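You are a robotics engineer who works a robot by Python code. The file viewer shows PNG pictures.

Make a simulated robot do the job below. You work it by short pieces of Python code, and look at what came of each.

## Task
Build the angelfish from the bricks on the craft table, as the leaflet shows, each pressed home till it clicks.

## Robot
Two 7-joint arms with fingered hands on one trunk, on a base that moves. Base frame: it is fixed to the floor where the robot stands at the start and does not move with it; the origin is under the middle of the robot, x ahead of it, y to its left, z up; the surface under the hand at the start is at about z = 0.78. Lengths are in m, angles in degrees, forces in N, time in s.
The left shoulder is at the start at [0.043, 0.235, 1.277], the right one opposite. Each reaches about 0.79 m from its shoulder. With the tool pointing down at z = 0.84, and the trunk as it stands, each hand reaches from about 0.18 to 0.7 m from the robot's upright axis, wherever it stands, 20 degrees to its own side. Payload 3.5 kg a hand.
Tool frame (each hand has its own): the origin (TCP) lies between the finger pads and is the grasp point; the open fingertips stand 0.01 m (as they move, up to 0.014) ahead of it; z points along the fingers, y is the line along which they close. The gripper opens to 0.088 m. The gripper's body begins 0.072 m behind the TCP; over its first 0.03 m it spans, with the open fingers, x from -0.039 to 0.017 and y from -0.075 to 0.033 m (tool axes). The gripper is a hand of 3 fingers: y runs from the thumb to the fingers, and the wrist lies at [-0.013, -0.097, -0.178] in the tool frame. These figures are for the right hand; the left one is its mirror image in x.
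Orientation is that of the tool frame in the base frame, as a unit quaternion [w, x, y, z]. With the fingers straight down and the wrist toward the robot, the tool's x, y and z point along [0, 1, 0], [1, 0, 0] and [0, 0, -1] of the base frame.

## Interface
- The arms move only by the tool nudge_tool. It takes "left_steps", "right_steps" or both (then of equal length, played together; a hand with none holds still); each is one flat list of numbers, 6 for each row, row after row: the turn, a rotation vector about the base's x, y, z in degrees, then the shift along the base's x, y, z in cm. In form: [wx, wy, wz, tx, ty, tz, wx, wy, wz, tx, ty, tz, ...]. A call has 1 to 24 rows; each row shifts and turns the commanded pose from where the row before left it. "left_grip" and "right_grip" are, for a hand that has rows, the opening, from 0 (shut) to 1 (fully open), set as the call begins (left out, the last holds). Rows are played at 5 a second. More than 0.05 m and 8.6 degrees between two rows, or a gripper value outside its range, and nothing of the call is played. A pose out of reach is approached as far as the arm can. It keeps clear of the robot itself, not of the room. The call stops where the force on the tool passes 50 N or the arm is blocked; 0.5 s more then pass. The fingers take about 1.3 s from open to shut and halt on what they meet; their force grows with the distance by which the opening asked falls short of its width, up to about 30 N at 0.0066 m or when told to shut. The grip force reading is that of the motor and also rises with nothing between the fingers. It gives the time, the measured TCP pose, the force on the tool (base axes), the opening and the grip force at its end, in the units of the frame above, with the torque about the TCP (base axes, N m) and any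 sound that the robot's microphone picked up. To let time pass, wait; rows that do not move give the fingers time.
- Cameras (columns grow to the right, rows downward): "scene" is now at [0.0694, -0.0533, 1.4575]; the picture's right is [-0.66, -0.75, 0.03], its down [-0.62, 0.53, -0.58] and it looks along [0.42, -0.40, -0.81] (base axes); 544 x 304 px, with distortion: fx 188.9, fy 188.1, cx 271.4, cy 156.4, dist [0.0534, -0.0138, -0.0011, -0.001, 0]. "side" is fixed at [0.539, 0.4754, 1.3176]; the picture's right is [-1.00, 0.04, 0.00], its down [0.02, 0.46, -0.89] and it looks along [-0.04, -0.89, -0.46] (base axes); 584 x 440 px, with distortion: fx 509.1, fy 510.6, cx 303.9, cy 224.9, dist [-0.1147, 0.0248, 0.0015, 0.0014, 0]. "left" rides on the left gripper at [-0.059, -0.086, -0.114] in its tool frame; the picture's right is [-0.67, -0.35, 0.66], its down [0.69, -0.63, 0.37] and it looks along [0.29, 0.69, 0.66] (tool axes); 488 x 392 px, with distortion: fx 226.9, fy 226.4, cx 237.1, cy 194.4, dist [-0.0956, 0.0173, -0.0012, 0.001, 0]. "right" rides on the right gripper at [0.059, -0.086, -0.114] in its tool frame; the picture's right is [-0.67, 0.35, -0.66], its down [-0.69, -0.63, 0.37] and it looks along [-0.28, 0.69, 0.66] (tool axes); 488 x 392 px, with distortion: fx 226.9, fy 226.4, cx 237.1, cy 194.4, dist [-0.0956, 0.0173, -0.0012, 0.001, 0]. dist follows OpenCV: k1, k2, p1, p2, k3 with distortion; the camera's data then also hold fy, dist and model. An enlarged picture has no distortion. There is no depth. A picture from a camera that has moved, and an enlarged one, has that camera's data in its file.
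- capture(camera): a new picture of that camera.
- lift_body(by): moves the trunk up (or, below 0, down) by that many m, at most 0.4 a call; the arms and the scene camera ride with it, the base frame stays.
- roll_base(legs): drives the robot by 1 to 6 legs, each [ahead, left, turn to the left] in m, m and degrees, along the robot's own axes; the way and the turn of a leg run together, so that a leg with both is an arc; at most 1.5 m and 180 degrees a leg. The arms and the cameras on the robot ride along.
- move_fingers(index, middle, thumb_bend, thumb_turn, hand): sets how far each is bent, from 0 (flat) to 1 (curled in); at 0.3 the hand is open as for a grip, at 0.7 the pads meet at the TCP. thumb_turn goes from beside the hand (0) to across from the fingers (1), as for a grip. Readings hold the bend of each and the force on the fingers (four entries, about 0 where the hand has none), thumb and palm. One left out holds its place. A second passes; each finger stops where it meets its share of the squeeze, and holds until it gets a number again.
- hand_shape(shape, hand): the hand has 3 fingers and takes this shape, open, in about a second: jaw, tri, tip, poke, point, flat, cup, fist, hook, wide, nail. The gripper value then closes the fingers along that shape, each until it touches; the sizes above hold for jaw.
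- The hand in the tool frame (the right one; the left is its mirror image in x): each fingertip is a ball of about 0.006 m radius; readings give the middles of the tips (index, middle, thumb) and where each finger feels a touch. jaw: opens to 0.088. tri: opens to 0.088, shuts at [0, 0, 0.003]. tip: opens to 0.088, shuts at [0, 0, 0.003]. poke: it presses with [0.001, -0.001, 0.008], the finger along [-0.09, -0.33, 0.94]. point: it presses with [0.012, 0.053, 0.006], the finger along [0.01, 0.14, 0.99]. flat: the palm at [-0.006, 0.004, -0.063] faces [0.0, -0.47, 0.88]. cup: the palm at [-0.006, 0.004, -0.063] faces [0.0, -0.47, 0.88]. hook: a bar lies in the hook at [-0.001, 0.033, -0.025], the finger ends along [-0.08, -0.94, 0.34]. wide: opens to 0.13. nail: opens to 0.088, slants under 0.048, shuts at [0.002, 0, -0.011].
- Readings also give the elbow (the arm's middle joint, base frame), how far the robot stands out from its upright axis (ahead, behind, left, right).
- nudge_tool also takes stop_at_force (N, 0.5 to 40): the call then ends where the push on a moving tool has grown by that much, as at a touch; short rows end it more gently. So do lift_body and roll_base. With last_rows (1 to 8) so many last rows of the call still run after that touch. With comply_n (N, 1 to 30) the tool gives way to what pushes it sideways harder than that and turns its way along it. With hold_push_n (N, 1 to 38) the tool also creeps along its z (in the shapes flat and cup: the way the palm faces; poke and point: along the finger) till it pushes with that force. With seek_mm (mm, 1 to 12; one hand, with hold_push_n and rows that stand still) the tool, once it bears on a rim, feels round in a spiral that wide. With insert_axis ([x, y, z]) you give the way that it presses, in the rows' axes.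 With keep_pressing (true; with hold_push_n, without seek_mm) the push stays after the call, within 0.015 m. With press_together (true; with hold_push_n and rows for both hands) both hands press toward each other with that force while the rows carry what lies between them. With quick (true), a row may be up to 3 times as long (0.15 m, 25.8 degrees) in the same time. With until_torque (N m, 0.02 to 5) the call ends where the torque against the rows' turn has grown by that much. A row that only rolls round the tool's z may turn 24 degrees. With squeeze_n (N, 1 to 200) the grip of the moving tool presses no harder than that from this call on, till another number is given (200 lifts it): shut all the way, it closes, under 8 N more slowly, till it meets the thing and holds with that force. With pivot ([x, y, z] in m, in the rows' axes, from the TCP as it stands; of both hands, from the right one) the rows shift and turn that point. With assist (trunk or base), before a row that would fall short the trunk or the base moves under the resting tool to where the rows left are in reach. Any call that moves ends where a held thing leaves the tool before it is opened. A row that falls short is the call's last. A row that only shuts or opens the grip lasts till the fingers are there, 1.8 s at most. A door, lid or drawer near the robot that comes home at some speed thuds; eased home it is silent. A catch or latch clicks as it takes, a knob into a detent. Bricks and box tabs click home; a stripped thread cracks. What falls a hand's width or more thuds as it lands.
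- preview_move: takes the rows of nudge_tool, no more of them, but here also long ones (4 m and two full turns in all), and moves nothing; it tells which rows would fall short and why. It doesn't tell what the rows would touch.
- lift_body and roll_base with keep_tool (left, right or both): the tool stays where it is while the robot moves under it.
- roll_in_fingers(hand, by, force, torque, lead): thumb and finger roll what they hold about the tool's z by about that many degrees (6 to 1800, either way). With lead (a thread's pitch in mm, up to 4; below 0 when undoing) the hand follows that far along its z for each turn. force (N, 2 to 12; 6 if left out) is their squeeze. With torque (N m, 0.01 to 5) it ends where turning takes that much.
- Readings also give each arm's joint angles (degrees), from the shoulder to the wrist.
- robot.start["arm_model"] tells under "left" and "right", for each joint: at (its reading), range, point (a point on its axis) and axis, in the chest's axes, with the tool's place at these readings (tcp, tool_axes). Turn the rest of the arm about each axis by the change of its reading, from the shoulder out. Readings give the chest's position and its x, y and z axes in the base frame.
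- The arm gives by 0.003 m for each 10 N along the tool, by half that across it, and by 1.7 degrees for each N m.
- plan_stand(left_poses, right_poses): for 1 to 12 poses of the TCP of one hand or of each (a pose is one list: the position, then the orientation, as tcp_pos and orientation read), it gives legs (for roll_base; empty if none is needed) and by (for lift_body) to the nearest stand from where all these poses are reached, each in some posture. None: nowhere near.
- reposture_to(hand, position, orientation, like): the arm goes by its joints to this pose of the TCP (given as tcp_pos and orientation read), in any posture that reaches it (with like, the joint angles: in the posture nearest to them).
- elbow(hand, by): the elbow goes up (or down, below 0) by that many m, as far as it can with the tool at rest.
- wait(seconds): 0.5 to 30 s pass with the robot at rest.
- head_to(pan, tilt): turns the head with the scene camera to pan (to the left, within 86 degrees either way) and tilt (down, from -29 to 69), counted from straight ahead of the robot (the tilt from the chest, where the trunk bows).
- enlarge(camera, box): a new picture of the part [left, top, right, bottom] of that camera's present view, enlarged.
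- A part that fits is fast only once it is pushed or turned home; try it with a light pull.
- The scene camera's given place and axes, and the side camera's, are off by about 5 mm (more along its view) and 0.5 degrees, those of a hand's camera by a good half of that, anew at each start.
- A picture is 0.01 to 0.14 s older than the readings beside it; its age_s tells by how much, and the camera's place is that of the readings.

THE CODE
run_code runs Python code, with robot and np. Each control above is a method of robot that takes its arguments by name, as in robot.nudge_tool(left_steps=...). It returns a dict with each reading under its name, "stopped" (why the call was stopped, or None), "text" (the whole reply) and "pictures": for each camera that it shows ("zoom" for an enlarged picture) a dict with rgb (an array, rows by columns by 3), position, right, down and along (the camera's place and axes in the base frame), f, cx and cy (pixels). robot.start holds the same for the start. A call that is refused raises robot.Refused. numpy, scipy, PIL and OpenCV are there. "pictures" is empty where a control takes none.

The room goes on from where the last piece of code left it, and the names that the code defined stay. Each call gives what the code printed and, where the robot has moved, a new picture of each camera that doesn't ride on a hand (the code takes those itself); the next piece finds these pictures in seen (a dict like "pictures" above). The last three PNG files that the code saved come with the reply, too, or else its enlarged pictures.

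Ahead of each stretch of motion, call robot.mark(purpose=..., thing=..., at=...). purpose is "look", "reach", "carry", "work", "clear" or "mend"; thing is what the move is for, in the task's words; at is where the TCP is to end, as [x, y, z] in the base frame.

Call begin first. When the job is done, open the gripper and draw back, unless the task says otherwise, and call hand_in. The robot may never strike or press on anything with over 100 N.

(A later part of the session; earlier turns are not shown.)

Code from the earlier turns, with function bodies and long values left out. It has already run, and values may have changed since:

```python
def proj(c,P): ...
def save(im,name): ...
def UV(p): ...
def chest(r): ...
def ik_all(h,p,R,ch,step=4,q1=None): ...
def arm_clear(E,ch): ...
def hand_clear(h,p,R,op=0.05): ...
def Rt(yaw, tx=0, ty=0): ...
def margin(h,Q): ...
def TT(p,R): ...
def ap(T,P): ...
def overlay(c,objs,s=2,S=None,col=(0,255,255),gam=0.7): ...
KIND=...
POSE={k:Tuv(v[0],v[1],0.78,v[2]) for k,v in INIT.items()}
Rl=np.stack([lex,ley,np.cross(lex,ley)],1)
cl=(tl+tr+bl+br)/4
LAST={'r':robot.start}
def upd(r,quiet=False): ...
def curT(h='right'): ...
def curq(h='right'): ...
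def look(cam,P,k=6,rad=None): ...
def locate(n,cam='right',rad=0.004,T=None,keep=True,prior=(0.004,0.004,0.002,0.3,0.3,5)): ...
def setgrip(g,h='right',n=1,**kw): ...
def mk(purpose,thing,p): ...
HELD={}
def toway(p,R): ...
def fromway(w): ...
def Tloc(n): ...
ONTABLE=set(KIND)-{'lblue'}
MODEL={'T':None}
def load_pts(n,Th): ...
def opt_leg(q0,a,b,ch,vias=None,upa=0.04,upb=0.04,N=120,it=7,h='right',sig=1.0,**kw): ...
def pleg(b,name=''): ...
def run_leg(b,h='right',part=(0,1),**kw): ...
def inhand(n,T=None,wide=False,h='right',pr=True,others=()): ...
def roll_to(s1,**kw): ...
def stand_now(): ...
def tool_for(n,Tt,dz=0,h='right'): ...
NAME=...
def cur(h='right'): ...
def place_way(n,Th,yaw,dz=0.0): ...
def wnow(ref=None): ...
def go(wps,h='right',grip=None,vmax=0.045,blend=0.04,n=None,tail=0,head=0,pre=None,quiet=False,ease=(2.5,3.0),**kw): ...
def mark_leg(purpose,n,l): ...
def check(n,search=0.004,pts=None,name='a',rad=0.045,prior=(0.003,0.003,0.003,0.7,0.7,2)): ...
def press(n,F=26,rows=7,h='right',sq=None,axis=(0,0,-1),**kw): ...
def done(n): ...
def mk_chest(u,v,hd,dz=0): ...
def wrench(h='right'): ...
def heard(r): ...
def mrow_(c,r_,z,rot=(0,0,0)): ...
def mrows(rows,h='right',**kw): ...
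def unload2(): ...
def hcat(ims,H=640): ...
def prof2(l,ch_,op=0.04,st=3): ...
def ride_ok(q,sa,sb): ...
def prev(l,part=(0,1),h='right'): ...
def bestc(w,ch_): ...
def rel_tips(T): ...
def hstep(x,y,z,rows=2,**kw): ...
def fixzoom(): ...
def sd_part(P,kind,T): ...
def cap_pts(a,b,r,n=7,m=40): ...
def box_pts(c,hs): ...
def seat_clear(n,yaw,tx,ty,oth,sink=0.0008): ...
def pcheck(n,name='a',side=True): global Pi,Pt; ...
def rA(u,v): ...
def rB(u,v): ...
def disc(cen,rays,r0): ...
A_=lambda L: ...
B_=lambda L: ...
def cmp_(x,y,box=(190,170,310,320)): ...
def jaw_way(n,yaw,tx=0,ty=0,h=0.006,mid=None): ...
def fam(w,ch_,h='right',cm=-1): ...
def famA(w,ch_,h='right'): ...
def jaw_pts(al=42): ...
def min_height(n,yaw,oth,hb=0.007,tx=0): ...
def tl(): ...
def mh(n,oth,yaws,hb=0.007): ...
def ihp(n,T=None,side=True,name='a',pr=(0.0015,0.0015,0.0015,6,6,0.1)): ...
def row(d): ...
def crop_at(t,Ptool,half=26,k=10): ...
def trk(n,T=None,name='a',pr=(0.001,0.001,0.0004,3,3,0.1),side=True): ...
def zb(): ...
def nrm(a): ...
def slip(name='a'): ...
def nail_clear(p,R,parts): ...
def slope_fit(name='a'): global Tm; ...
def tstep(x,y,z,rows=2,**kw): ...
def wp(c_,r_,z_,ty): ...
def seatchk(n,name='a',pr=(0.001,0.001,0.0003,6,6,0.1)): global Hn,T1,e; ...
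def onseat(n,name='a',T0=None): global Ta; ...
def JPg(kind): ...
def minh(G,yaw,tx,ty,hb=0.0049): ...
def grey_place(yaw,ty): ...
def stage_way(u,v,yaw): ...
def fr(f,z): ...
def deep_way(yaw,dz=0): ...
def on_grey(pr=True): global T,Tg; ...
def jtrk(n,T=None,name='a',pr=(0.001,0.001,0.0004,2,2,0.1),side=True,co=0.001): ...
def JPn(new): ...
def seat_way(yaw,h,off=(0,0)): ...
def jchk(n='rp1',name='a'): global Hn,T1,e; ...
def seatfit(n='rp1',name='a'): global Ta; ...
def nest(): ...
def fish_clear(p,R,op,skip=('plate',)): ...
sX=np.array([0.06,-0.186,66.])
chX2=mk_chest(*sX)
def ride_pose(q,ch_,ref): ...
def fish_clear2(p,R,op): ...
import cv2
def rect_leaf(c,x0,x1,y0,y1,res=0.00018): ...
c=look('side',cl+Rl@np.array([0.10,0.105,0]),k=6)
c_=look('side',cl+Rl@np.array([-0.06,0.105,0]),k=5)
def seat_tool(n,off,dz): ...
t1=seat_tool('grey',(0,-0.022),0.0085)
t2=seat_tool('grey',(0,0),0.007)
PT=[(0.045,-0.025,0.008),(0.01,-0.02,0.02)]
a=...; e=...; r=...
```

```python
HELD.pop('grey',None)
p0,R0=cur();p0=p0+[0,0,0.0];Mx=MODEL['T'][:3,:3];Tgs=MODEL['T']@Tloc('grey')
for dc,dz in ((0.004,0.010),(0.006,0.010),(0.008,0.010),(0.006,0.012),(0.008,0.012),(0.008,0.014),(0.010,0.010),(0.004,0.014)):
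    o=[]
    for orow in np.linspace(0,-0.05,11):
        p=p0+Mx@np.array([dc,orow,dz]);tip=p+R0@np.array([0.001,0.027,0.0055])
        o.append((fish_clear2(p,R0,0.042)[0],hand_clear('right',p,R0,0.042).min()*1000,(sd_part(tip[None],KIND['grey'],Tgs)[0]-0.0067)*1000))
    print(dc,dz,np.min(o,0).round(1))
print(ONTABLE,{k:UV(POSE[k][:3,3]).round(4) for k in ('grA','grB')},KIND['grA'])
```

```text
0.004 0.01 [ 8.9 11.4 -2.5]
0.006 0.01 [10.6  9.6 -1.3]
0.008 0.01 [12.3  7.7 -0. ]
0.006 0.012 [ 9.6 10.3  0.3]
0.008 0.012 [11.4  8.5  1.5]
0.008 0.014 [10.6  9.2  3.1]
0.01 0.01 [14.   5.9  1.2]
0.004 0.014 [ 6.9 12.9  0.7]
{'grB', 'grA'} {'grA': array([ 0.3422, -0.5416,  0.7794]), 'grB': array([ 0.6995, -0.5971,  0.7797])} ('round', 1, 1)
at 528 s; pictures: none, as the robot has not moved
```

```python
done('grey')
GM=np.array([-0.0015,-0.001,0.0055])
def gr_way(c,yaw,tx,ty,h=0.013):
    R=Rt(yaw,tx,ty);return np.r_[UV(c+[0,0,h]-R@GM),yaw,tx,ty]
cS0=(MODEL['T']@Tloc('grB'))[:3,3];cS1=(MODEL['T']@Tloc('grA'))[:3,3];print(UV(cS0),UV(cS1))
for tx,ty in ((0,0),(0,10),(7,10),(-8,10),(0,16)):
    print('tilt',tx,ty)
    for yaw in (286,301,316,331,346,361):
        w0=gr_way(cS0,yaw,tx,ty);w1=gr_way(cS1,yaw,tx,ty)
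        fc=[min(fish_clear2(*fromway(w0+[0,0,dz,0,0,0]),0.028)[0] for dz in (0,0.02,0.04,0.06))]
        print('   place',yaw,fc,bestc(w0,chX2),bestc(w1,chX2))
    for yaw in (240,260,280):
        wB=gr_way(POSE['grB'][:3,3],yaw,tx,ty);print('   pickB',yaw,(hand_clear('right',*fromway(wB),0.035).min()*1000).round(),bestc(wB,chX2))
```

```text
[0.3119 0.1848 0.7868] [0.3119 0.185  0.806 ]
tilt 0 0
   place 286 [1.9] None None
   place 301 [4.7] (153, [67, -3, -86, 24, 116, -121, -150]) (172, [58, -2, -52, 35, 94, -144, -136])
   place 316 [3.6] (157, [55, -2, -56, 39, 83, -138, -151]) (176, [58, 3, -64, 46, 98, -142, -143])
   place 331 [-5.4] (161, [46, -2, -46, 50, 132, 143, -96]) (179, [76, 8, -105, 56, -136, 110, -51])
   place 346 [-11.1] (164, [40, -1, -45, 60, 124, 139, -108]) (181, [79, 10, -110, 65, -137, 103, -52])
   place 361 [-12.7] (164, [79, 10, -115, 69, -140, 94, -54]) (181, [82, 12, -115, 73, -139, 95, -53])
   pickB 240 3.0 (33, [-17, 69, -36, 26, 118, -78, 147])
   pickB 260 26.0 (66, [-35, 67, -8, 49, 88, -72, 146])
   pickB 280 21.0 (68, [-44, 68, -8, 60, 74, -58, 138])
tilt 0 10
   place 286 [8.9] None (169, [67, -2, -80, 28, 117, -129, -125])
   place 301 [13.9] (156, [58, -3, -64, 35, 90, -134, -133]) (174, [58, 0, -63, 43, 98, -143, -125])
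   place 316 [11.7] (160, [49, -1, -54, 49, 74, -143, -141]) (178, [64, 7, -84, 54, 104, -131, -135])
   place 331 [2.4] (163, [61, 9, -86, 60, 91, -125, -147]) (180, [73, 10, -102, 65, 104, -114, -146])
   place 346 [-6.0] (162, [79, 9, -116, 70, -140, 96, -35]) (180, [82, 10, -116, 74, -139, 97, -35])
   place 361 [-12.4] (159, [82, 11, -121, 78, -144, 88, -35]) (177, [85, 12, -121, 82, -143, 89, -35])
   pickB 240 22.0 (61, [-32, 68, -13, 47, -129, 77, -55])
   pickB 260 19.0 (64, [-41, 72, -17, 60, -130, 59, -49])
   pickB 280 12.0 (59, [13, 85, -125, 68, 44, -10, -149])
tilt 7 10
   place 286 [8.9] (159, [52, -1, -48, 42, 84, -138, -120]) (178, [64, 8, -78, 48, 112, -125, -117])
   place 301 [13.8] (162, [46, -1, -44, 51, 73, -143, -131]) (181, [70, 10, -93, 56, 114, -115, -129])
   place 316 [11.7] (164, [40, -1, -41, 59, 60, -143, -147]) (183, [76, 12, -104, 64, 111, -104, -140])
   place 331 [1.1] (165, [70, 14, -100, 68, 97, -105, -150]) (183, [79, 14, -110, 72, 104, -97, -149])
   place 346 [-8.7] (164, [76, 15, -110, 75, -144, 93, -35]) (182, [82, 15, -115, 79, -137, 90, -31])
   place 361 [-12.3] (162, [82, 15, -120, 81, -141, 80, -34]) (180, [85, 17, -120, 84, -140, 81, -33])
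   pickB 240 27.0 (72, [-17, 83, -70, 51, 134, -45, 152])
   pickB 260 23.0 (73, [-32, 83, -50, 60, 104, -35, 152])
   pickB 280 18.0 (70, [-44, 80, -34, 65, 77, -27, 149])
tilt -8 10
   place 286 [9.3] None None
   place 301 [14.2] None None
   place 316 [11.6] (154, [64, -7, -87, 29, 100, -128, -146]) (171, [61, -3, -75, 39, 98, -142, -136])
   place 331 [4.1] (159, [49, -2, -61, 49, 69, -144, -151]) (176, [58, 3, -77, 55, 92, -144, -141])
   place 346 [-2.6] (160, [37, -2, -51, 62, 114, 139, -100]) (176, [67, 9, -96, 67, 93, -127, -150])
   place 361 [-8.2] (156, [82, 5, -125, 73, -145, 96, -38]) (173, [85, 6, -124, 77, -145, 97, -37])
   pickB 240 14.0 (49, [-23, 69, -24, 41, -132, 82, -56])
   pickB 260 16.0 (51, [-35, 73, -23, 60, -138, 68, -47])
   pickB 280 3.0 (44, [-35, 81, -43, 70, -144, 47, -26])
tilt 0 16
   place 286 [9.2] None (168, [70, -4, -94, 28, 124, -124, -122])
   place 301 [14.2] (157, [58, -3, -69, 38, 91, -134, -127]) (174, [58, 0, -68, 45, 97, -143, -119])
   place 316 [12.3] (161, [49, 0, -60, 52, 75, -142, -134]) (178, [64, 7, -86, 58, 101, -131, -128])
   place 331 [7.0] (162, [64, 9, -93, 64, 91, -120, -140]) (179, [73, 10, -103, 68, 100, -114, -139])
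   place 346 [-1.7] (159, [70, 13, -105, 74, 86, -108, -149]) (177, [76, 13, -109, 78, 91, -106, -147])
   place 361 [-9.5] (154, [85, 9, -127, 81, -144, 83, -22]) (172, [88, 11, -127, 85, -143, 84, -22])
   pickB 240 14.0 (64, [-35, 70, -16, 54, -131, 72, -41])
   pickB 260 12.0 (55, [-44, 71, -15, 65, -139, 57, -37])
   pickB 280 8.0 (54, [-14, 88, -85, 72, 40, -23, -150])
at 528 s; pictures: none, as the robot has not moved
```

```python
ch=chest(LAST['r']);sL=stand_now()[:3]
p0,R0=cur();pout=p0+Mx@np.array([0.003,-0.052,0.016]);wout=toway(pout,R0);print(wout.round(3))
qout=curq()
def plan_from(q,w,wb,ch_,**kw):
    l=opt_leg(q,w,wb,ch_,**kw);pleg(l);return l
lo=plan_from(curq(),wnow(46),wout,ch,vias=None,upa=0,upb=0,N=4,it=1,op=0.04,sig=0.01)
TX,TY=4,7
wB=gr_way(POSE['grB'][:3,3],260,TX,TY)
for wR in ([0.37,0.02,0.92,105,0,25],[0.38,0.03,0.97,135,0,20]):
    wR=np.array(wR,float)
    lA=plan_from(lo['Q'][-1],wout,wR,ch,vias=[(wout+wR)/2+[-0.01,-0.02,-0.02,0,0,5]],upa=0,upb=0,N=60,it=4,op=0.04,sig=0.5)
    q=lA['Q'][-1];print('   min q6',lA['Q'][:,5].min().round(),'ride',ride_ok(q,sL,sX));w2=ride_pose(q,chX2,wR[3])
    lB=plan_from(q,w2,wB+[0,0,0.03,0,0,0],chX2,vias=[[0.44,-0.40,0.98,190,0,10],[0.58,-0.58,0.93,255,3,7]],upa=0,upb=0.02,skip=('grB',),N=120,it=7,op=0.04)
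```

```text
[ 0.388  0.057  0.818 46.279  0.223 23.634]
 cost 1.33 arm/hand/self/joint/err/viol/len [60 15 98 15  0 12  8] qend [  15   82 -110  128   99   74  -38]
 cost 0.68 arm/hand/self/joint/err/viol/len [36 45 98  8  0  0 35] qend [  38  112 -119  136   27   22   23]
   min q6 22.0 ride (array([50., 65.]), 69)
 cost 1.23 arm/hand/self/joint/err/viol/len [ 36  32 129   8   1   0  92] qend [  12   91 -118   65  -46   22  -64]
 cost 1.22 arm/hand/self/joint/err/viol/len [37 49 98  4  1  0 52] qend [  65  122 -124  140  -58   38   84]
   min q6 20.0 ride (array([65., 81.]), 91)
 cost 1.50 arm/hand/self/joint/err/viol/len [ 42  26 127   4   1   0  75] qend [  14   90 -122   65  -42   21  -67]
at 528 s; pictures: none, as the robot has not moved
```

```python
for tx,ty in ((4,5),(7,5),(0,5)):
    for yaw in (240,250,260):
        wB=gr_way(POSE['grB'][:3,3],yaw,tx,ty);Q,E=ik_all('right',*fromway(wB),chX2,step=3);k=np.abs(Q-np.array([14,88,-120,62,-45,30,-60])).max(1).argmin()
        print(tx,ty,yaw,(hand_clear('right',*fromway(wB),0.04).min()*1000).round(),Q[k].round(),(arm_clear(E[k:k+1],chX2)[0]*1000).round())
TX,TY=5,5
wB=gr_way(POSE['grB'][:3,3],252,TX,TY);best=[]
for wR in ([0.375,0.01,0.85,68,0,27],[0.37,-0.01,0.88,88,0,28]):
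    wR=np.array(wR,float)
    lA=plan_from(lo['Q'][-1],wout,wR,ch,vias=[(wout+wR)/2+[-0.003,-0.005,-0.005,0,0,1]],upa=0,upb=0,N=30,it=3,op=0.04,sig=0.3)
    q=lA['Q'][-1];print('   min q6',lA['Q'][:,5].min().round(),'ride',ride_ok(q,sL,sX));w2=ride_pose(q,chX2,wR[3])
    lB=plan_from(q,w2,wB+[0,0,0.03,0,0,0],chX2,vias=[[0.39,-0.36,0.93,130,0,22],[0.47,-0.48,0.96,200,0,10],[0.60,-0.58,0.92,248,3,5]],upa=0,upb=0.02,skip=('grB',),N=140,it=8,op=0.04);best.append((lA,lB,wR));print('   min q6',lB['Q'][:,5].min().round())
prof2(best[0][1],chX2,0.04,st=4)
```

```text
4 5 240 18.0 [   1.   80. -103.   42.  -42.   49.  -70.] [53.]
4 5 250 27.0 [   4.   83. -109.   50.  -41.   37.  -71.] [69.]
4 5 260 27.0 [   4.   85. -109.   56.  -47.   27.  -69.] [75.]
7 5 240 21.0 [   1.   81. -106.   44.  -33.   46.  -74.] [58.]
7 5 250 30.0 [   1.   84. -105.   50.  -36.   36.  -75.] [72.]
7 5 260 29.0 [   1.   85. -106.   55.  -38.   26.  -77.] [80.]
0 5 240 13.0 [   7.   78. -115.   40.  -39.   52.  -70.] [47.]
0 5 250 24.0 [   7.   82. -112.   49.  -48.   40.  -65.] [61.]
0 5 260 25.0 [  13.   83. -122.   56.  -46.   27.  -64.] [59.]
 cost 0.14 arm/hand/self/joint/err/viol/len [71 49 98 16  0  0 13] qend [  16   93 -116  126   76   57  -24]
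   min q6 57.0 ride (array([61., 55.]), 54)
 cost 1.09 arm/hand/self/joint/err/viol/len [ 65  30 149  17   1   0 109] qend [  11   89 -118   59  -34   32  -75]
   min q6 32.0
 cost 0.26 arm/hand/self/joint/err/viol/len [53 49 98 16  0  0 24] qend [  22  102 -118  127   54   41   -7]
   min q6 41.0 ride (array([43., 52.]), 82)
 cost 0.99 arm/hand/self/joint/err/viol/len [ 46  30 147  16   1   0  97] qend [  10   89 -117   59  -35   32  -74]
   min q6 32.0
0 [ 0.38 -0.25  0.85 68.18  0.11 27.1 ] [  16   93 -116  126   76   57  -24] 65 55 149 18
4 [ 0.38 -0.31  0.87 79.21  0.68 24.26] [  13  100 -119  126   60   54  -21] 84 66 170 18
8 [ 0.38 -0.37  0.89 92.98  1.14 20.9 ] [  11  106 -122  123   43   53  -21] 108 88 192 21
12 [  0.39  -0.43   0.91 109.2    1.42  17.18] [   9  109 -124  118   29   54  -25] 129 114 214 23
16 [  0.41  -0.48   0.91 127.38   1.56  13.37] [   7  109 -125  111   17   54  -32] 108 91 240 22
20 [  0.43  -0.53   0.91 146.9    1.77   9.81] [   7  108 -125  104    7   53  -40] 90 55 279 22
24 [  0.47  -0.56   0.91 167.04   2.42   7.  ] [   7  107 -124   96   -3   52  -47] 80 35 329 23
28 [  0.53  -0.59   0.9  186.99   3.49   5.4 ] [   9  105 -122   86  -14   51  -54] 80 34 334 25
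32 [  0.59  -0.6    0.89 205.92   4.41   4.85] [  11  102 -121   78  -22   48  -59] 89 51 336 26
36 [  0.63  -0.6    0.87 223.09   4.84   4.75] [  12   98 -121   72  -29   43  -64] 98 49 338 26
40 [  0.67  -0.6    0.86 237.93   4.97   4.84] [  13   95 -120   66  -33   37  -69] 84 43 339 27
44 [  0.7   -0.6    0.84 250.05   5.     4.98] [  12   91 -119   61  -35   32  -74] 74 32 338 28
at 528 s; pictures: none, as the robot has not moved
```

```python
lA,lB,wR=best[0]
p0,R0=cur()
w1=(p0+Mx@np.array([0.0075,0,0.0155]),R0);w2=(p0+Mx@np.array([0.0065,-0.025,0.016]),R0);w3=(p0+Mx@np.array([0.003,-0.055,0.017]),R0)
mk('clear',NAME['grey'],fromway(wR)[0])
r=go([w1],n=3,grip=0.48,pre=unload2());print(heard(r));tl()
p,R=cur();tip=p+R@(np.array(LAST['r']['right_fingertips'][0])+[0,-0.0005,0.0025]);print('index in slope frame',(ap(np.linalg.inv(Tgs),tip)*1000).round(1),'gap',((sd_part(tip[None],KIND['grey'],Tgs)[0]-0.0067)*1000).round(1),fish_clear2(p,R,0.042),(hand_clear('right',p,R,0.042).min()*1000).round(1))
tp=ap(np.linalg.inv(Tgs),tip);gap=(tp[0]+tp[2]-0.0192)*0.707-0.0067;print('gap over slope face',round(gap*1000,1))
if gap>0.0005 and not r['stopped']:
    r=go([w2,w3,fromway(wR)],vmax=0.022,blend=0.012);print(heard(r))
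```

```text
t 529.9 stopped None | uvz [0.4254 0.0907 0.8164] yaw 46.3 z-axis [-0.291  0.276 -0.916] read [0.4258 0.0921 0.8153] F [-0.  -0.3  0.1] w 0.042 gf 0.1
   q [21.3, 84.4, -108.3, 126.1, 106.8, 65.5, -33.6] elbow [ 0.579 -0.075  1.212]
   >> stops so far: 1
   rows 6 err mm [-1.2 -0.9 -0.8] deg [ 0.07 -0.08  0.  ]
[]
t 529.9 tips [[-0.5, 26.6, 3.9], [-7.8, -3.5, -39.8], [0.9, -28.1, 3.4]] ff [0.0, 0.0, 0.1] w 0.042 gf 0.1 bend [0.5, 0.93, 0.51, 1.0] Fz 0.1
     touch [[0.0028, 0.0143, 0.0035], None, [0.0033, -0.0159, 0.0029]] | None
index in slope frame [ 9.5 26.5 23.7] gap 4.1 (5.4, 'grey', [-9.0, 27.0, 3.0, 7.0]) 10.6
gap over slope face 3.2
t 533.1 stopped None | uvz [0.3775 0.0126 0.8483] yaw 68.2 z-axis [-0.424  0.166 -0.89 ] read [0.3781 0.0121 0.8473] F [-0.4 -0.1  0.2] w 0.042 gf 0.0
   q [14.8, 92.8, -113.9, 126.9, 77.0, 55.7, -24.4] elbow [ 0.57  -0.112  1.248]
   >> stops so far: 1
   rows 11 err mm [ 2.5  2.6 -1.7] deg [-0.15  0.15  0.17]
[]
at 533 s; pictures: scene, side
```

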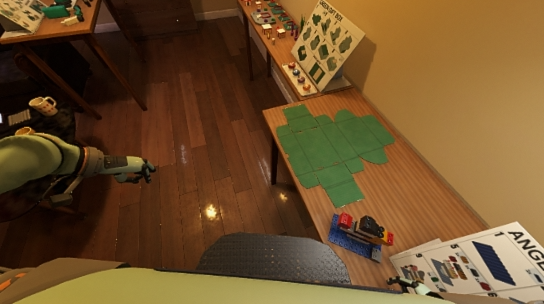

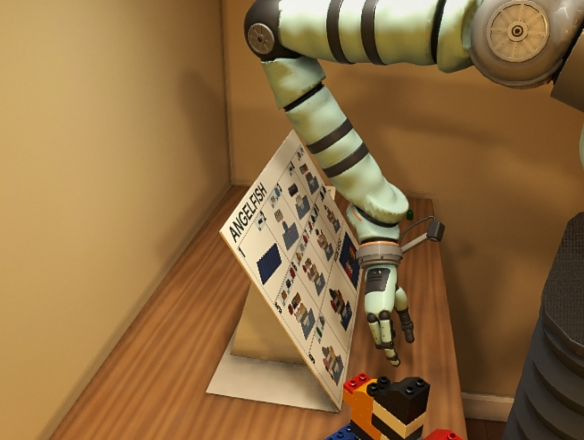

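```python
c=look('right',ap(MODEL['T'],[0.01,-0.01,0.04]),k=1.6);save(overlay(c,[],2.2),'a')
print('ride',ride_ok(curq(),stand_now()[:3],sX))
mk('reach',NAME['grB'],fromway(wB)[0])
r=upd(robot.hand_shape(shape='jaw',hand='right'))
r=roll_to(sX);print(heard(r))
```

```text
ride (array([62., 56.]), 51)
leg [-0.2385, -0.1081, 0.17] stand [ 0.059  -0.1877 65.9938  0.0011]
t 536.5 stopped None | uvz [ 0.3789 -0.2496  0.849 ] yaw 68.3 z-axis [-0.423  0.166 -0.891] read [ 0.3785 -0.2495  0.8494] F [ 0.4 -0.2  0.6] w 0.0818 gf 0.2
   q [14.8, 92.8, -113.9, 127.0, 77.0, 55.7, -24.5] elbow [ 0.573 -0.372  1.251]
   >> stops so far: 1
[]
at 537 s; pictures: scene, side, a.png
```

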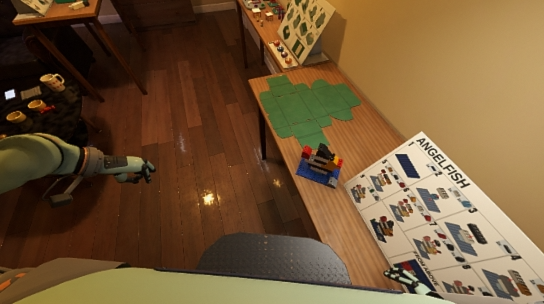

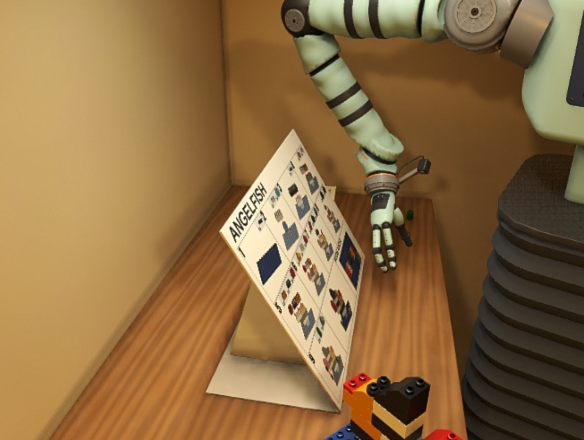

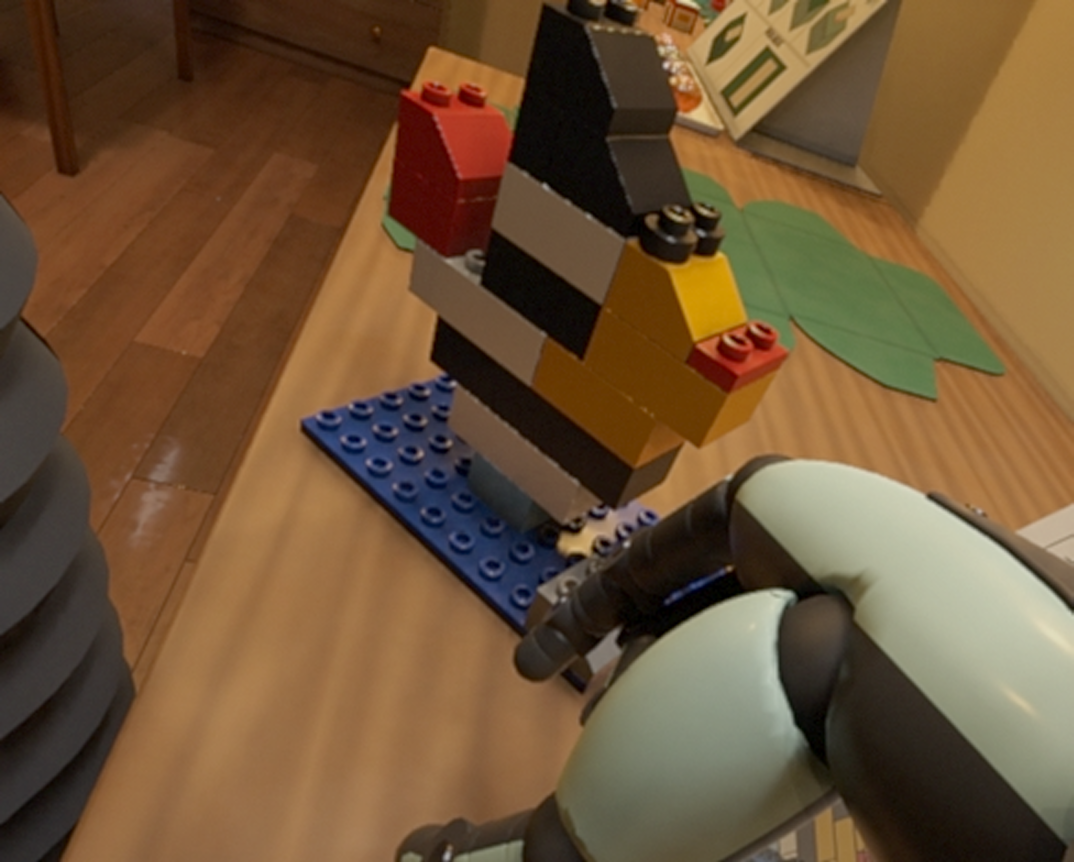

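```python
ch=chest(LAST['r'])
lB=plan_from(curq(),wnow(68),wB+[0,0,0.028,0,0,0],ch,vias=[[0.39,-0.40,0.91,115,0,18],[0.47,-0.55,0.92,180,2,7],[0.62,-0.595,0.89,225,4,5]],upa=0,upb=0.015,skip=('grB',),N=160,it=9,op=0.04);prof2(lB,ch,0.04,st=5);print('min q6',lB['Q'][:,5].min())
prev(lB)
if lB['info'][0]>40 and lB['info'][1]>24 and lB['info'][5]<1.5:
    mark_leg('reach','grB',lB);r=run_leg(lB,grip=0.42,vmax=0.042);print(heard(r))
    T,c=locate('grB',rad=0.006);save(overlay(c,[(KIND['grB'],T)],1.8),'a')
```

```text
cost 1.08 arm/hand/self/joint/err/viol/len [ 64  30 148  17   1   0 108] qend [  14   88 -123   58  -29   32  -77]
0 [ 0.38 -0.25  0.85 68.29  0.15 27.01] [  15   93 -114  127   77   55  -24] 64 56 148 17
5 [ 0.38 -0.31  0.86 82.58  0.49 23.82] [  13   98 -118  123   59   52  -20] 73 56 173 21
10 [  0.39  -0.39   0.87 101.03   1.06  19.95] [  11  101 -121  116   39   52  -20] 95 76 203 26
15 [  0.41  -0.46   0.87 122.92   1.93  15.79] [   9  101 -123  107   23   52  -26] 116 94 240 24
20 [  0.44  -0.53   0.86 147.13   3.    11.93] [   8   99 -124   96   11   51  -36] 94 57 291 23
25 [  0.49  -0.57   0.85 172.25   3.93   8.89] [   8   96 -124   85    0   48  -46] 83 35 339 23
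30 [  0.55  -0.6    0.83 196.71   4.52   6.85] [  10   93 -124   76  -10   44  -55] 87 43 338 23
35 [  0.61  -0.61   0.83 218.97   4.83   5.69] [  12   91 -125   69  -19   39  -62] 96 43 338 22
40 [  0.66  -0.61   0.83 237.82   4.97   5.15] [  14   89 -125   63  -26   35  -70] 91 38 337 22
45 [  0.7   -0.6    0.83 252.     5.     5.  ] [  14   88 -123   58  -29   32  -77] 73 30 336 24
min q6 31.53262282603353
every row is in reach
right fingertips at the last pose, as now bent (base frame): [[0.549, -0.767, 0.819], [0.535, -0.763, 0.817], [0.592, -0.681, 0.829]]
t 545.9 stopped None | uvz [ 0.699  -0.5972  0.8263] yaw -108.1 z-axis [ 0.109  0.056 -0.992] read [ 0.6986 -0.5973  0.8253] F [0.3 0.3 0.6] w 0.0355 gf 0.0
   q [12.2, 88.4, -120.8, 59.3, -32.6, 30.6, -74.6] elbow [ 0.569 -0.376  1.23 ]
   >> stops so far: 1
   rows 29 err mm [-1.   1.7  0.1] deg [ 0.02  0.02 -0.07]
[]
grB right u 0.7001 v -0.5946 z 0.7805 yaw 2.00 tilt(-0.05,0.16) | d mm [0.6 2.6 0.8] {'n': 62, 'nvis': 65, 'med_mm': 0.074, 'sd': array([0.48, 0.43, 1.12, 0.27, 0.27, 5.  ])}
at 546 s; pictures: scene, side, a.png
```

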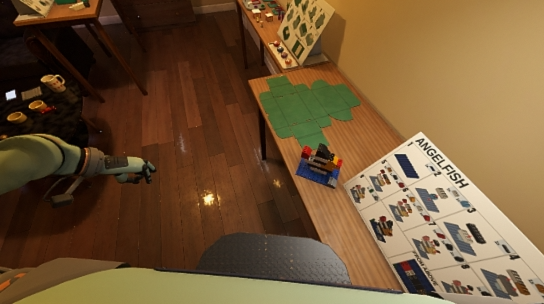

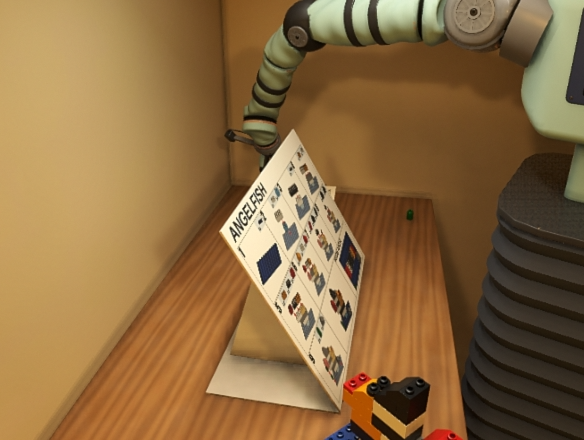

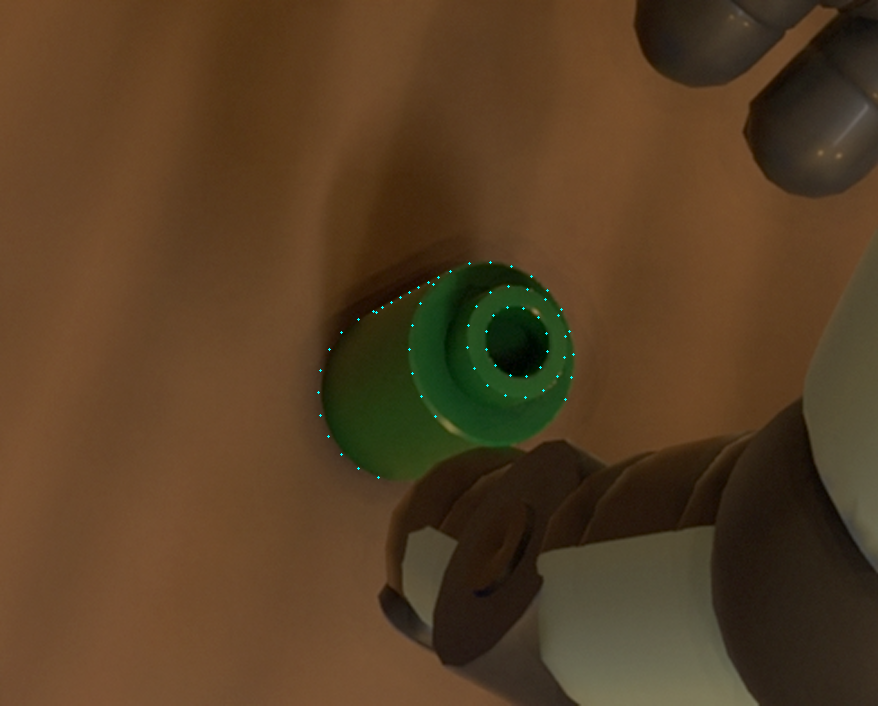

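```python
POSE['grB']=TT(T[:3,3],np.eye(3));GM=np.array([-0.0013,-0.0009,0.0055])
wB=gr_way(POSE['grB'][:3,3],252,TX,TY,0.0128);mk('reach',NAME['grB'],fromway(wB)[0])
r=go([fromway(wB+[0,0,0.018,0,0,0]),fromway(wB)],n=5,grip=0.3,blend=0.006);tl()
def grchk(n):
    global T,c
    T,c=locate(n,rad=0.003,prior=(0.003,0.003,0.001,0.3,0.3,0.1));POSE[n]=T
    Ti=np.linalg.inv(curT());b=ap(Ti,T[:3,3]);ax=Ti[:3,:3]@T[:3,2];s=(0.0055-b[2])/ax[2];print('axis at ball height (tool mm)',((b+s*ax)*1000).round(2),'grip height',round(s*1000,1))
    save(overlay(c,[(KIND[n],T)],1.8),'a');return (b+s*ax)*1000,s*1000
pa,hh=grchk('grB')
```

```text
t 547.2 stopped None | uvz [ 0.7002 -0.597   0.7972] yaw -108.2 z-axis [ 0.113  0.056 -0.992] read [ 0.7011 -0.5976  0.7974] F [-0.   0.2 -0.1] w 0.0268 gf 0.0
   q [10.4, 81.7, -121.9, 51.3, -26.7, 32.4, -77.7] elbow [ 0.561 -0.374  1.197]
   >> stops so far: 1
   rows 5 err mm [-0.2 -0.8 -1.6] deg [ 0.07 -0.15 -0.18]
t 547.2 tips [[4.8, 19.6, 3.4], [-9.3, 18.7, 3.2], [0.7, -19.3, 2.7]] ff [0.1, 0.0, 0.1] w 0.0268 gf 0.0 bend [0.58, 0.58, 0.57, 1.0] Fz -0.1
     touch [[0.0028, 0.0143, 0.0035], None, [0.0033, -0.0159, 0.0029]] | None
grB right u 0.6990 v -0.5968 z 0.7809 yaw 13.40 tilt(-0.03,0.07) | d mm [-1.1 -2.3  0.4] {'n': 62, 'nvis': 62, 'med_mm': 0.076, 'sd': array([0.48, 0.3 , 0.75, 0.28, 0.28, 0.1 ])}
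axis at ball height (tool mm) [-1.7   0.76  5.5 ] grip height 10.6
at 547 s; pictures: scene, side, a.png
```

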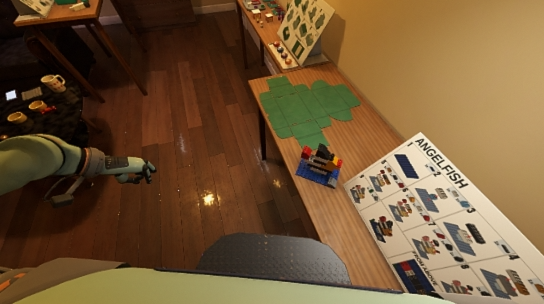

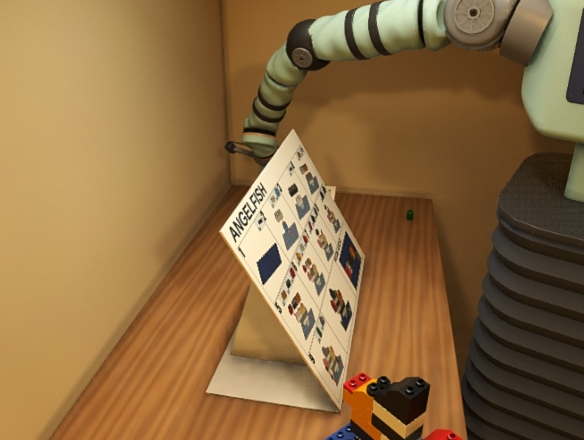

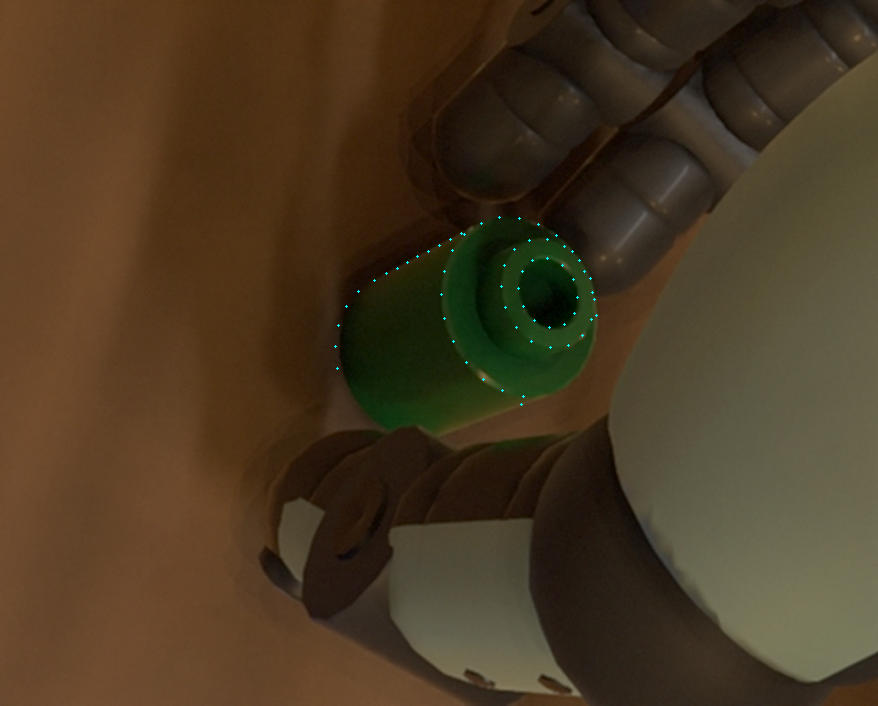

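```python
mk('reach',NAME['grB'],cur()[0]+[0,0,0.002])
r=hstep(0,0,2.4,rows=1);pa,hh=grchk('grB')
if abs(pa[0]+1.6)<1.5 and abs(pa[1]-0.4)<1.3 and 11.5<hh<14.5:
    r=setgrip(0.06,squeeze_n=7);tl();ONTABLE.discard('grB');T,c=inhand('grB',POSE['grB']);save(overlay(c,[(KIND['grB'],T)],1.8),'a')
```

```text
t 547.7 stopped None | uvz [ 0.7    -0.5978  0.7988] yaw -108.1 z-axis [ 0.111  0.056 -0.992] read [ 0.7012 -0.5987  0.7997] F [-0.3  0.   0.6] w 0.0271 gf 0.1
   q [10.6, 82.1, -121.9, 51.8, -26.8, 32.2, -77.6] elbow [ 0.567 -0.372  1.199]
   >> stops so far: 1
grB right u 0.6988 v -0.5970 z 0.7810 yaw 13.40 tilt(-0.06,0.09) | d mm [-0.2 -0.2  0.1] {'n': 58, 'nvis': 60, 'med_mm': 0.061, 'sd': array([0.49, 0.3 , 0.76, 0.28, 0.28, 0.1 ])}
axis at ball height (tool mm) [-1.93  0.12  5.5 ] grip height 12.1
t 549.2 stopped None | uvz [ 0.6999 -0.5978  0.7987] yaw -108.1 z-axis [ 0.111  0.056 -0.992] read [ 0.7012 -0.5987  0.7996] F [-0.5  0.5  0.9] w 0.0096 gf 5.1
   q [10.6, 82.1, -121.9, 51.8, -26.8, 32.3, -77.7] elbow [ 0.567 -0.372  1.199]
   >> stops so far: 1
   tips [[0.0047, 0.0086, 0.003], [-0.0101, 0.01, 0.0043], [0.0009, -0.0113, 0.0023]] ff [3.0, 3.2, 0.1, 0.1, 5.5, 0.0]
t 549.2 tips [[4.7, 8.6, 3.0], [-10.1, 10.0, 4.3], [0.9, -11.3, 2.3]] ff [3.0, 3.2, 5.5] w 0.0096 gf 5.1 bend [0.68, 0.66, 0.64, 1.0] Fz 0.9
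     touch [[0.0038, 0.0052, 0.0027], [-0.0074, 0.0056, 0.0039], [-0.0012, -0.0086, 0.0023]] | None
held grB u 0.6993 v -0.5954 z 0.7792 yaw 5.39 tilt(-1.72,-0.87) in tool mm [-3.09 -0.35 19.37] x-axis [ 0.913 -0.4    0.084] z [ 0.064 -0.064 -0.996] {'n': 34, 'nvis': 36, 'med_mm': 0.057, 'sd': array([1.01, 0.85, 1.77, 1.1 , 1.11, 8.  ])}
at 549 s; pictures: scene, side, a.png
```

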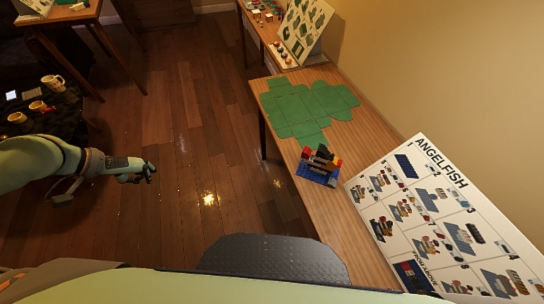

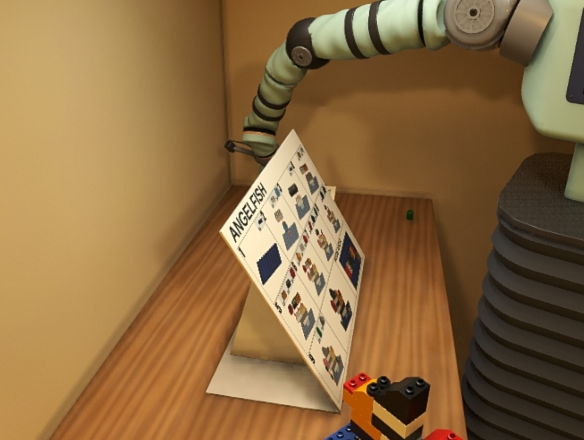

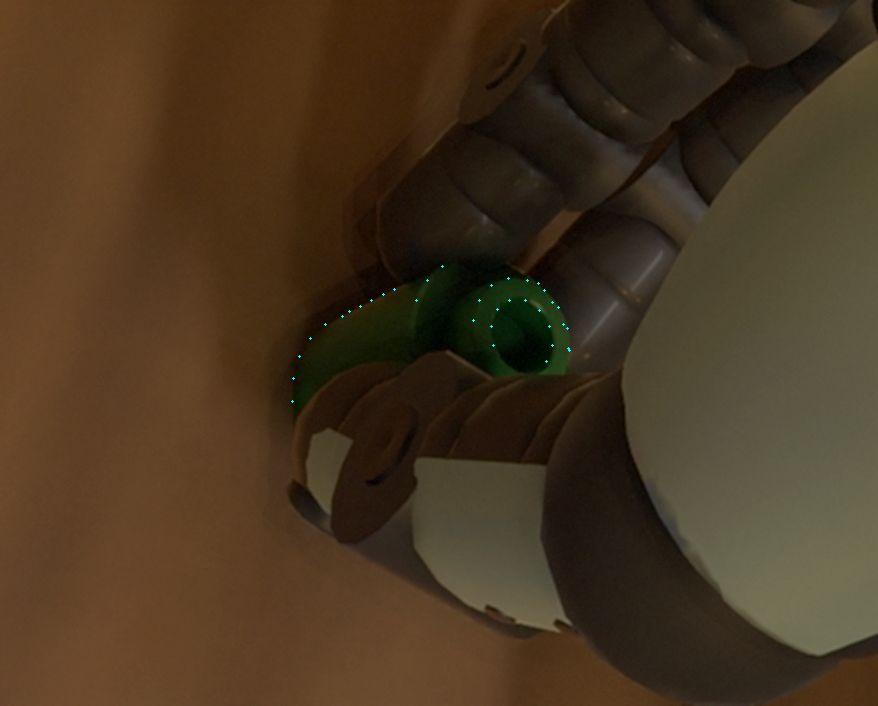

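```python
def near_q(w,ch_,qref):
    Q,E=ik_all('right',*fromway(w),ch_,step=3)
    if not len(Q): return None
    k=np.abs(Q-np.array(qref)).sum(1).argmin();c_,s_=arm_clear(E[k:k+1],ch_);return Q[k].round().astype(int).tolist(),round(c_[0]*1000),round(s_[0]*1000),round(margin('right',Q[k:k+1])[0])
cS0=(MODEL['T']@Tloc('grB'))[:3,3]
for v in (-0.10,-0.05,0.0,0.05):
    chM=mk_chest(0.06,v,66);print(v,'seat',near_q(gr_way(cS0,303,4,4),chM,[90,40,-120,95,-125,100,0]))
    for yaw in (180,220,260): print('      grA',yaw,near_q(gr_way(POSE['grA'][:3,3],yaw,4,4),chM,[10,90,-120,80,-10,50,-50]),(hand_clear('right',*fromway(gr_way(POSE['grA'][:3,3],yaw,4,4)),0.04).min()*1000).round())
```

```text
-0.1 seat ([76, 18, -111, 77, -119, 98, -9], 159, 172, 36)
      grA 180 ([-47, 81, -70, 90, -6, 24, -52], 102, 307, 19) 67.0
      grA 220 ([-20, 82, -104, 102, -13, -13, -51], 104, 251, 42) 88.0
      grA 260 ([1, 69, -137, 107, -1, -55, -56], 43, 196, 10) 94.0
-0.05 seat ([73, 24, -110, 90, -126, 99, 0], 150, 140, 37)
      grA 180 ([-20, 74, -117, 77, 38, 43, -94], 89, 314, 30) 67.0
      grA 220 ([-38, 79, -86, 92, -13, -5, -62], 120, 282, 28) 88.0
      grA 260 ([-11, 70, -129, 98, -9, -49, -56], 63, 230, 18) 94.0
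0.0 seat ([73, 27, -114, 101, -127, 95, 10], 156, 95, 33)
      grA 180 ([-32, 69, -106, 62, 25, 50, -88], 102, 297, 34) 67.0
      grA 220 ([-50, 74, -73, 80, -23, 4, -64], 126, 300, 16) 88.0
      grA 260 ([-20, 67, -124, 87, -19, -44, -51], 79, 268, 23) 94.0
0.05 seat ([73, 28, -119, 110, -129, 91, 20], 159, 51, 28)
      grA 180 ([-47, 58, -80, 39, -5, 60, -77], 102, 264, 19) 67.0
      grA 220 ([-53, 67, -70, 65, -8, 14, -88], 126, 284, 13) 88.0
      grA 260 ([-29, 63, -118, 73, -32, -39, -43], 102, 284, 29) 94.0
at 549 s; pictures: none, as the robot has not moved
```

```python
sM=np.array([0.06,-0.06,66.]);chM=mk_chest(*sM);ch=chest(LAST['r']);sN=stand_now()[:3]
Hg=HELD['grB'].copy()
def gr_place(n,yaw,dz,off=(0,0)):
    w=place_way(n,HELD[n],yaw,dz);w[:3]+=UV(MODEL['T'][:3,:3]@np.r_[off,0]);return w
pw=gr_place('grB',303,0.016,(0,-0.004));print(pw.round(3))
opts=[]
for wR in ([0.44,-0.52,0.88,205,3,5],[0.42,-0.46,0.88,210,0,0],[0.48,-0.56,0.88,215,3,5]):
    wR=np.array(wR,float)
    lC=plan_from(curq(),wnow(252),wR,ch,vias=[[0.60,-0.61,0.86,232,4,5]],upa=0.03,upb=0,skip=('grB',),load=load_pts('grB',Hg),N=70,it=5,op=0.02,sig=0.5)
    q=lC['Q'][-1];print('   min q6',lC['Q'][:,5].min().round(),'ride',ride_ok(q,sN,sM));w2=ride_pose(q,chM,wR[3])
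    lD=plan_from(q,w2,pw,chM,vias=[[0.40,-0.22,0.87,225,0,0],[0.36,0.02,0.85,265,0,3],[0.30,0.15,0.83,300,3,4]],upa=0,upb=0.008,skip=('grB',),load=load_pts('grB',Hg),N=140,it=8,op=0.02,endm=0.01);print('   min q6',lD['Q'][:,5].min().round());opts.append((lC,lD,wR))
k=int(np.argmin([a_['cost']+b_['cost'] for a_,b_,_ in opts]));print(k);prof2(opts[k][1],chM,0.02,st=4)
```

```text
[  0.312   0.182   0.822 303.356   3.556   3.256]
 cost 0.40 arm/hand/self/joint/err/viol/len [ 66  29 284  15   0   0  34] qend [  25  108 -132  116  -61   18   -2]
   min q6 18.0 ride (array([20., 34.]), 85)
 cost 1.55 arm/hand/self/joint/err/viol/len [21 24 64 13  1  0 80] qend [  86   18 -123   91 -105   83    4]
   min q6 18.0
 cost 0.47 arm/hand/self/joint/err/viol/len [ 46  30 246  15   0   0  39] qend [  27  109 -125  124  -83   27   13]
   min q6 27.0 ride (array([27.,  3.]), 87)
 cost 1.97 arm/hand/self/joint/err/viol/len [29  3 64 14  1  0 65] qend [  82   21 -118   91 -112   90    2]
   min q6 24.0
 cost 0.36 arm/hand/self/joint/err/viol/len [ 66  30 330  14   0   0  28] qend [  24  107 -133  108  -55   19  -20]
   min q6 19.0 ride (array([-2., 17.]), 85)
 cost 3.02 arm/hand/self/joint/err/viol/len [-2 17 74 14  1  0 89] qend [  86   19 -122   91 -105   84    4]
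   min q6 19.0
0
0 [  0.44  -0.4    0.88 205.02   2.89   5.14] [  25  108 -132  116  -61   18   -2] 21 34 284 15
4 [  0.41  -0.35   0.87 198.47   1.46   5.17] [  29  107 -131  121  -68   19   13] 29 28 242 16
8 [  0.39  -0.3    0.86 195.65  -0.08   5.01] [  35  103 -131  126  -83   21   36] 38 29 200 16
12 [  0.38  -0.23   0.85 199.85  -1.42   4.57] [  43   96 -128  130  -98   29   56] 45 32 161 14
16 [  0.37  -0.15   0.84 211.95  -2.28   3.91] [  53   85 -124  130 -103   43   61] 55 29 131 14
20 [  0.38  -0.09   0.83 226.5   -2.5    3.31] [  61   73 -121  125 -102   54   55] 71 31 111 19
24 [  0.37  -0.03   0.83 241.43  -2.24   2.87] [  68   61 -120  119 -101   64   47] 88 44 92 25
28 [  0.36   0.02   0.83 256.12  -1.41   2.71] [  73   48 -120  113 -100   71   39] 115 78 75 27
32 [  0.33   0.08   0.83 269.96   0.05   2.88] [  78   36 -119  107 -101   77   32] 140 131 65 28
36 [  0.3    0.12   0.84 282.43   1.93   3.3 ] [  82   26 -118  101 -101   82   25] 179 163 71 29
40 [  0.29   0.16   0.84 293.24   3.22   3.5 ] [  85   20 -119   96 -102   84   15] 192 179 97 28
44 [  0.31   0.18   0.83 302.13   3.54   3.3 ] [  87   19 -122   92 -104   84    5] 184 163 131 25
at 549 s; pictures: none, as the robot has not moved
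```

```python
opts=[]
for wR in ([0.42,-0.50,0.87,165,2,8],[0.39,-0.42,0.87,165,0,5],[0.385,-0.30,0.86,180,0,3]):
    wR=np.array(wR,float)
    lC=plan_from(curq(),wnow(252),wR,ch,vias=[[0.60,-0.61,0.85,222,4,5],[0.47,-0.56,0.87,185,3,6]],upa=0.025,upb=0,skip=('grB',),load=load_pts('grB',Hg),N=90,it=6,op=0.02,sig=0.5)
    q=lC['Q'][-1];print('   min q6',lC['Q'][:,5].min().round(),'ride',ride_ok(q,sN,sM));w2=ride_pose(q,chM,wR[3])
    vs=[[0.38,-0.20,0.85,190,0,3],[0.37,0.0,0.84,245,0,3],[0.30,0.14,0.84,292,3,3]]
    lD=plan_from(q,w2,pw,chM,vias=[v_ for v_ in vs if v_[1]>w2[1]+0.05],upa=0,upb=0.008,skip=('grB',),load=load_pts('grB',Hg),N=140,it=8,op=0.02,endm=0.01);print('   min q6',lD['Q'][:,5].min().round());opts.append((lC,lD,wR))
k=int(np.argmin([a_['cost']+b_['cost'] for a_,b_,_ in opts]));print(k);prof2(opts[k][0],ch,0.02,st=5);prof2(opts[k][1],chM,0.02,st=4)
```

```text
cost 0.50 arm/hand/self/joint/err/viol/len [ 66  30 255  21   0   0  51] qend [  15  104 -126  109    1   33  -36]
   min q6 33.0 ride (array([ 8., 24.]), 75)
 cost 2.26 arm/hand/self/joint/err/viol/len [ 8 24 70 13  2  0 81] qend [  86   18 -123   91 -104   83    4]
   min q6 23.0
 cost 0.51 arm/hand/self/joint/err/viol/len [ 56  30 197  16   0   0  51] qend [  27  106 -129  121   -5   23  -21]
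   min q6 23.0 ride (array([27., 45.]), 76)
 cost 1.26 arm/hand/self/joint/err/viol/len [28 26 69 13  2  0 81] qend [  88   17 -125   91 -101   80    4]
   min q6 22.0
 cost 0.73 arm/hand/self/joint/err/viol/len [ 34  30 142  14   0   0  54] qend [  42   99 -121  130  -74   23   54]
   min q6 17.0 ride (array([32., 41.]), 66)
 cost 0.72 arm/hand/self/joint/err/viol/len [35 27 85 14  0  0 72] qend [  86   19 -123   91 -105   83    4]
   min q6 23.0
2
0 [  0.7   -0.6    0.8  251.88   5.04   5.05] [  10   81 -121   50  -26   33  -78] 66 30 330 26
5 [  0.67  -0.6    0.83 246.16   5.94   4.56] [  12   89 -123   62  -26   31  -76] 90 40 337 24
10 [  0.63  -0.61   0.85 236.8    7.05   3.88] [  12   95 -123   74  -23   28  -72] 100 40 339 24
15 [  0.57  -0.6    0.87 225.87   7.62   3.32] [  12  101 -124   88  -19   24  -67] 97 48 337 23
20 [  0.5   -0.58   0.88 214.39   7.25   2.99] [  15  106 -127  102  -21   19  -55] 114 50 333 20
25 [  0.45  -0.52   0.88 203.89   5.88   2.87] [  24  110 -131  114  -42   17  -22] 89 67 296 16
30 [  0.42  -0.46   0.88 195.47   4.18   2.86] [  29  110 -129  123  -63   19   10] 54 73 240 18
35 [  0.4   -0.39   0.87 188.84   2.53   2.9 ] [  34  107 -125  128  -72   22   31] 35 52 197 16
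40 [  0.39  -0.34   0.87 183.74   1.11   2.95] [  38  103 -123  130  -75   23   45] 34 52 165 14
45 [  0.38  -0.3    0.86 180.     0.     3.  ] [  42   99 -121  130  -74   23   54] 34 44 142 14
0 [  0.38  -0.18   0.86 180.01  -0.04   3.18] [  42   99 -121  130  -74   23   54] 35 44 142 14
4 [  0.39  -0.16   0.85 187.58  -0.03   3.15] [  47   96 -121  130  -84   29   60] 37 36 136 14
8 [  0.39  -0.13   0.85 197.01  -0.01   3.12] [  52   91 -120  129  -91   37   62] 41 30 128 15
12 [  0.39  -0.1    0.85 208.06   0.01   3.08] [  57   84 -120  128  -96   45   61] 50 27 120 16
16 [  0.39  -0.07   0.85 220.4    0.04   3.03] [  63   76 -119  125  -98   53   57] 64 29 110 19
20 [  0.38  -0.03   0.84 233.58   0.08   2.98] [  68   67 -119  122 -100   61   51] 84 38 100 22
24 [  0.38   0.01   0.84 247.09   0.14   2.93] [  73   58 -120  118 -100   68   43] 102 55 92 26
28 [  0.37   0.04   0.84 260.41   0.24   2.87] [  77   48 -120  113 -101   73   35] 127 91 87 27
32 [  0.35   0.08   0.84 273.     0.42   2.83] [  81   39 -120  108 -101   78   28] 150 118 85 27
36 [  0.32   0.12   0.85 284.4    0.8    2.82] [  84   30 -120  103 -101   82   20] 178 141 87 27
40 [  0.31   0.15   0.84 294.22   1.62   2.91] [  87   23 -120   98 -102   85   13] 194 163 102 27
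44 [  0.31   0.18   0.83 302.1    3.2    3.19] [  87   19 -122   92 -104   84    5] 183 161 131 25
at 549 s; pictures: none, as the robot has not moved
```

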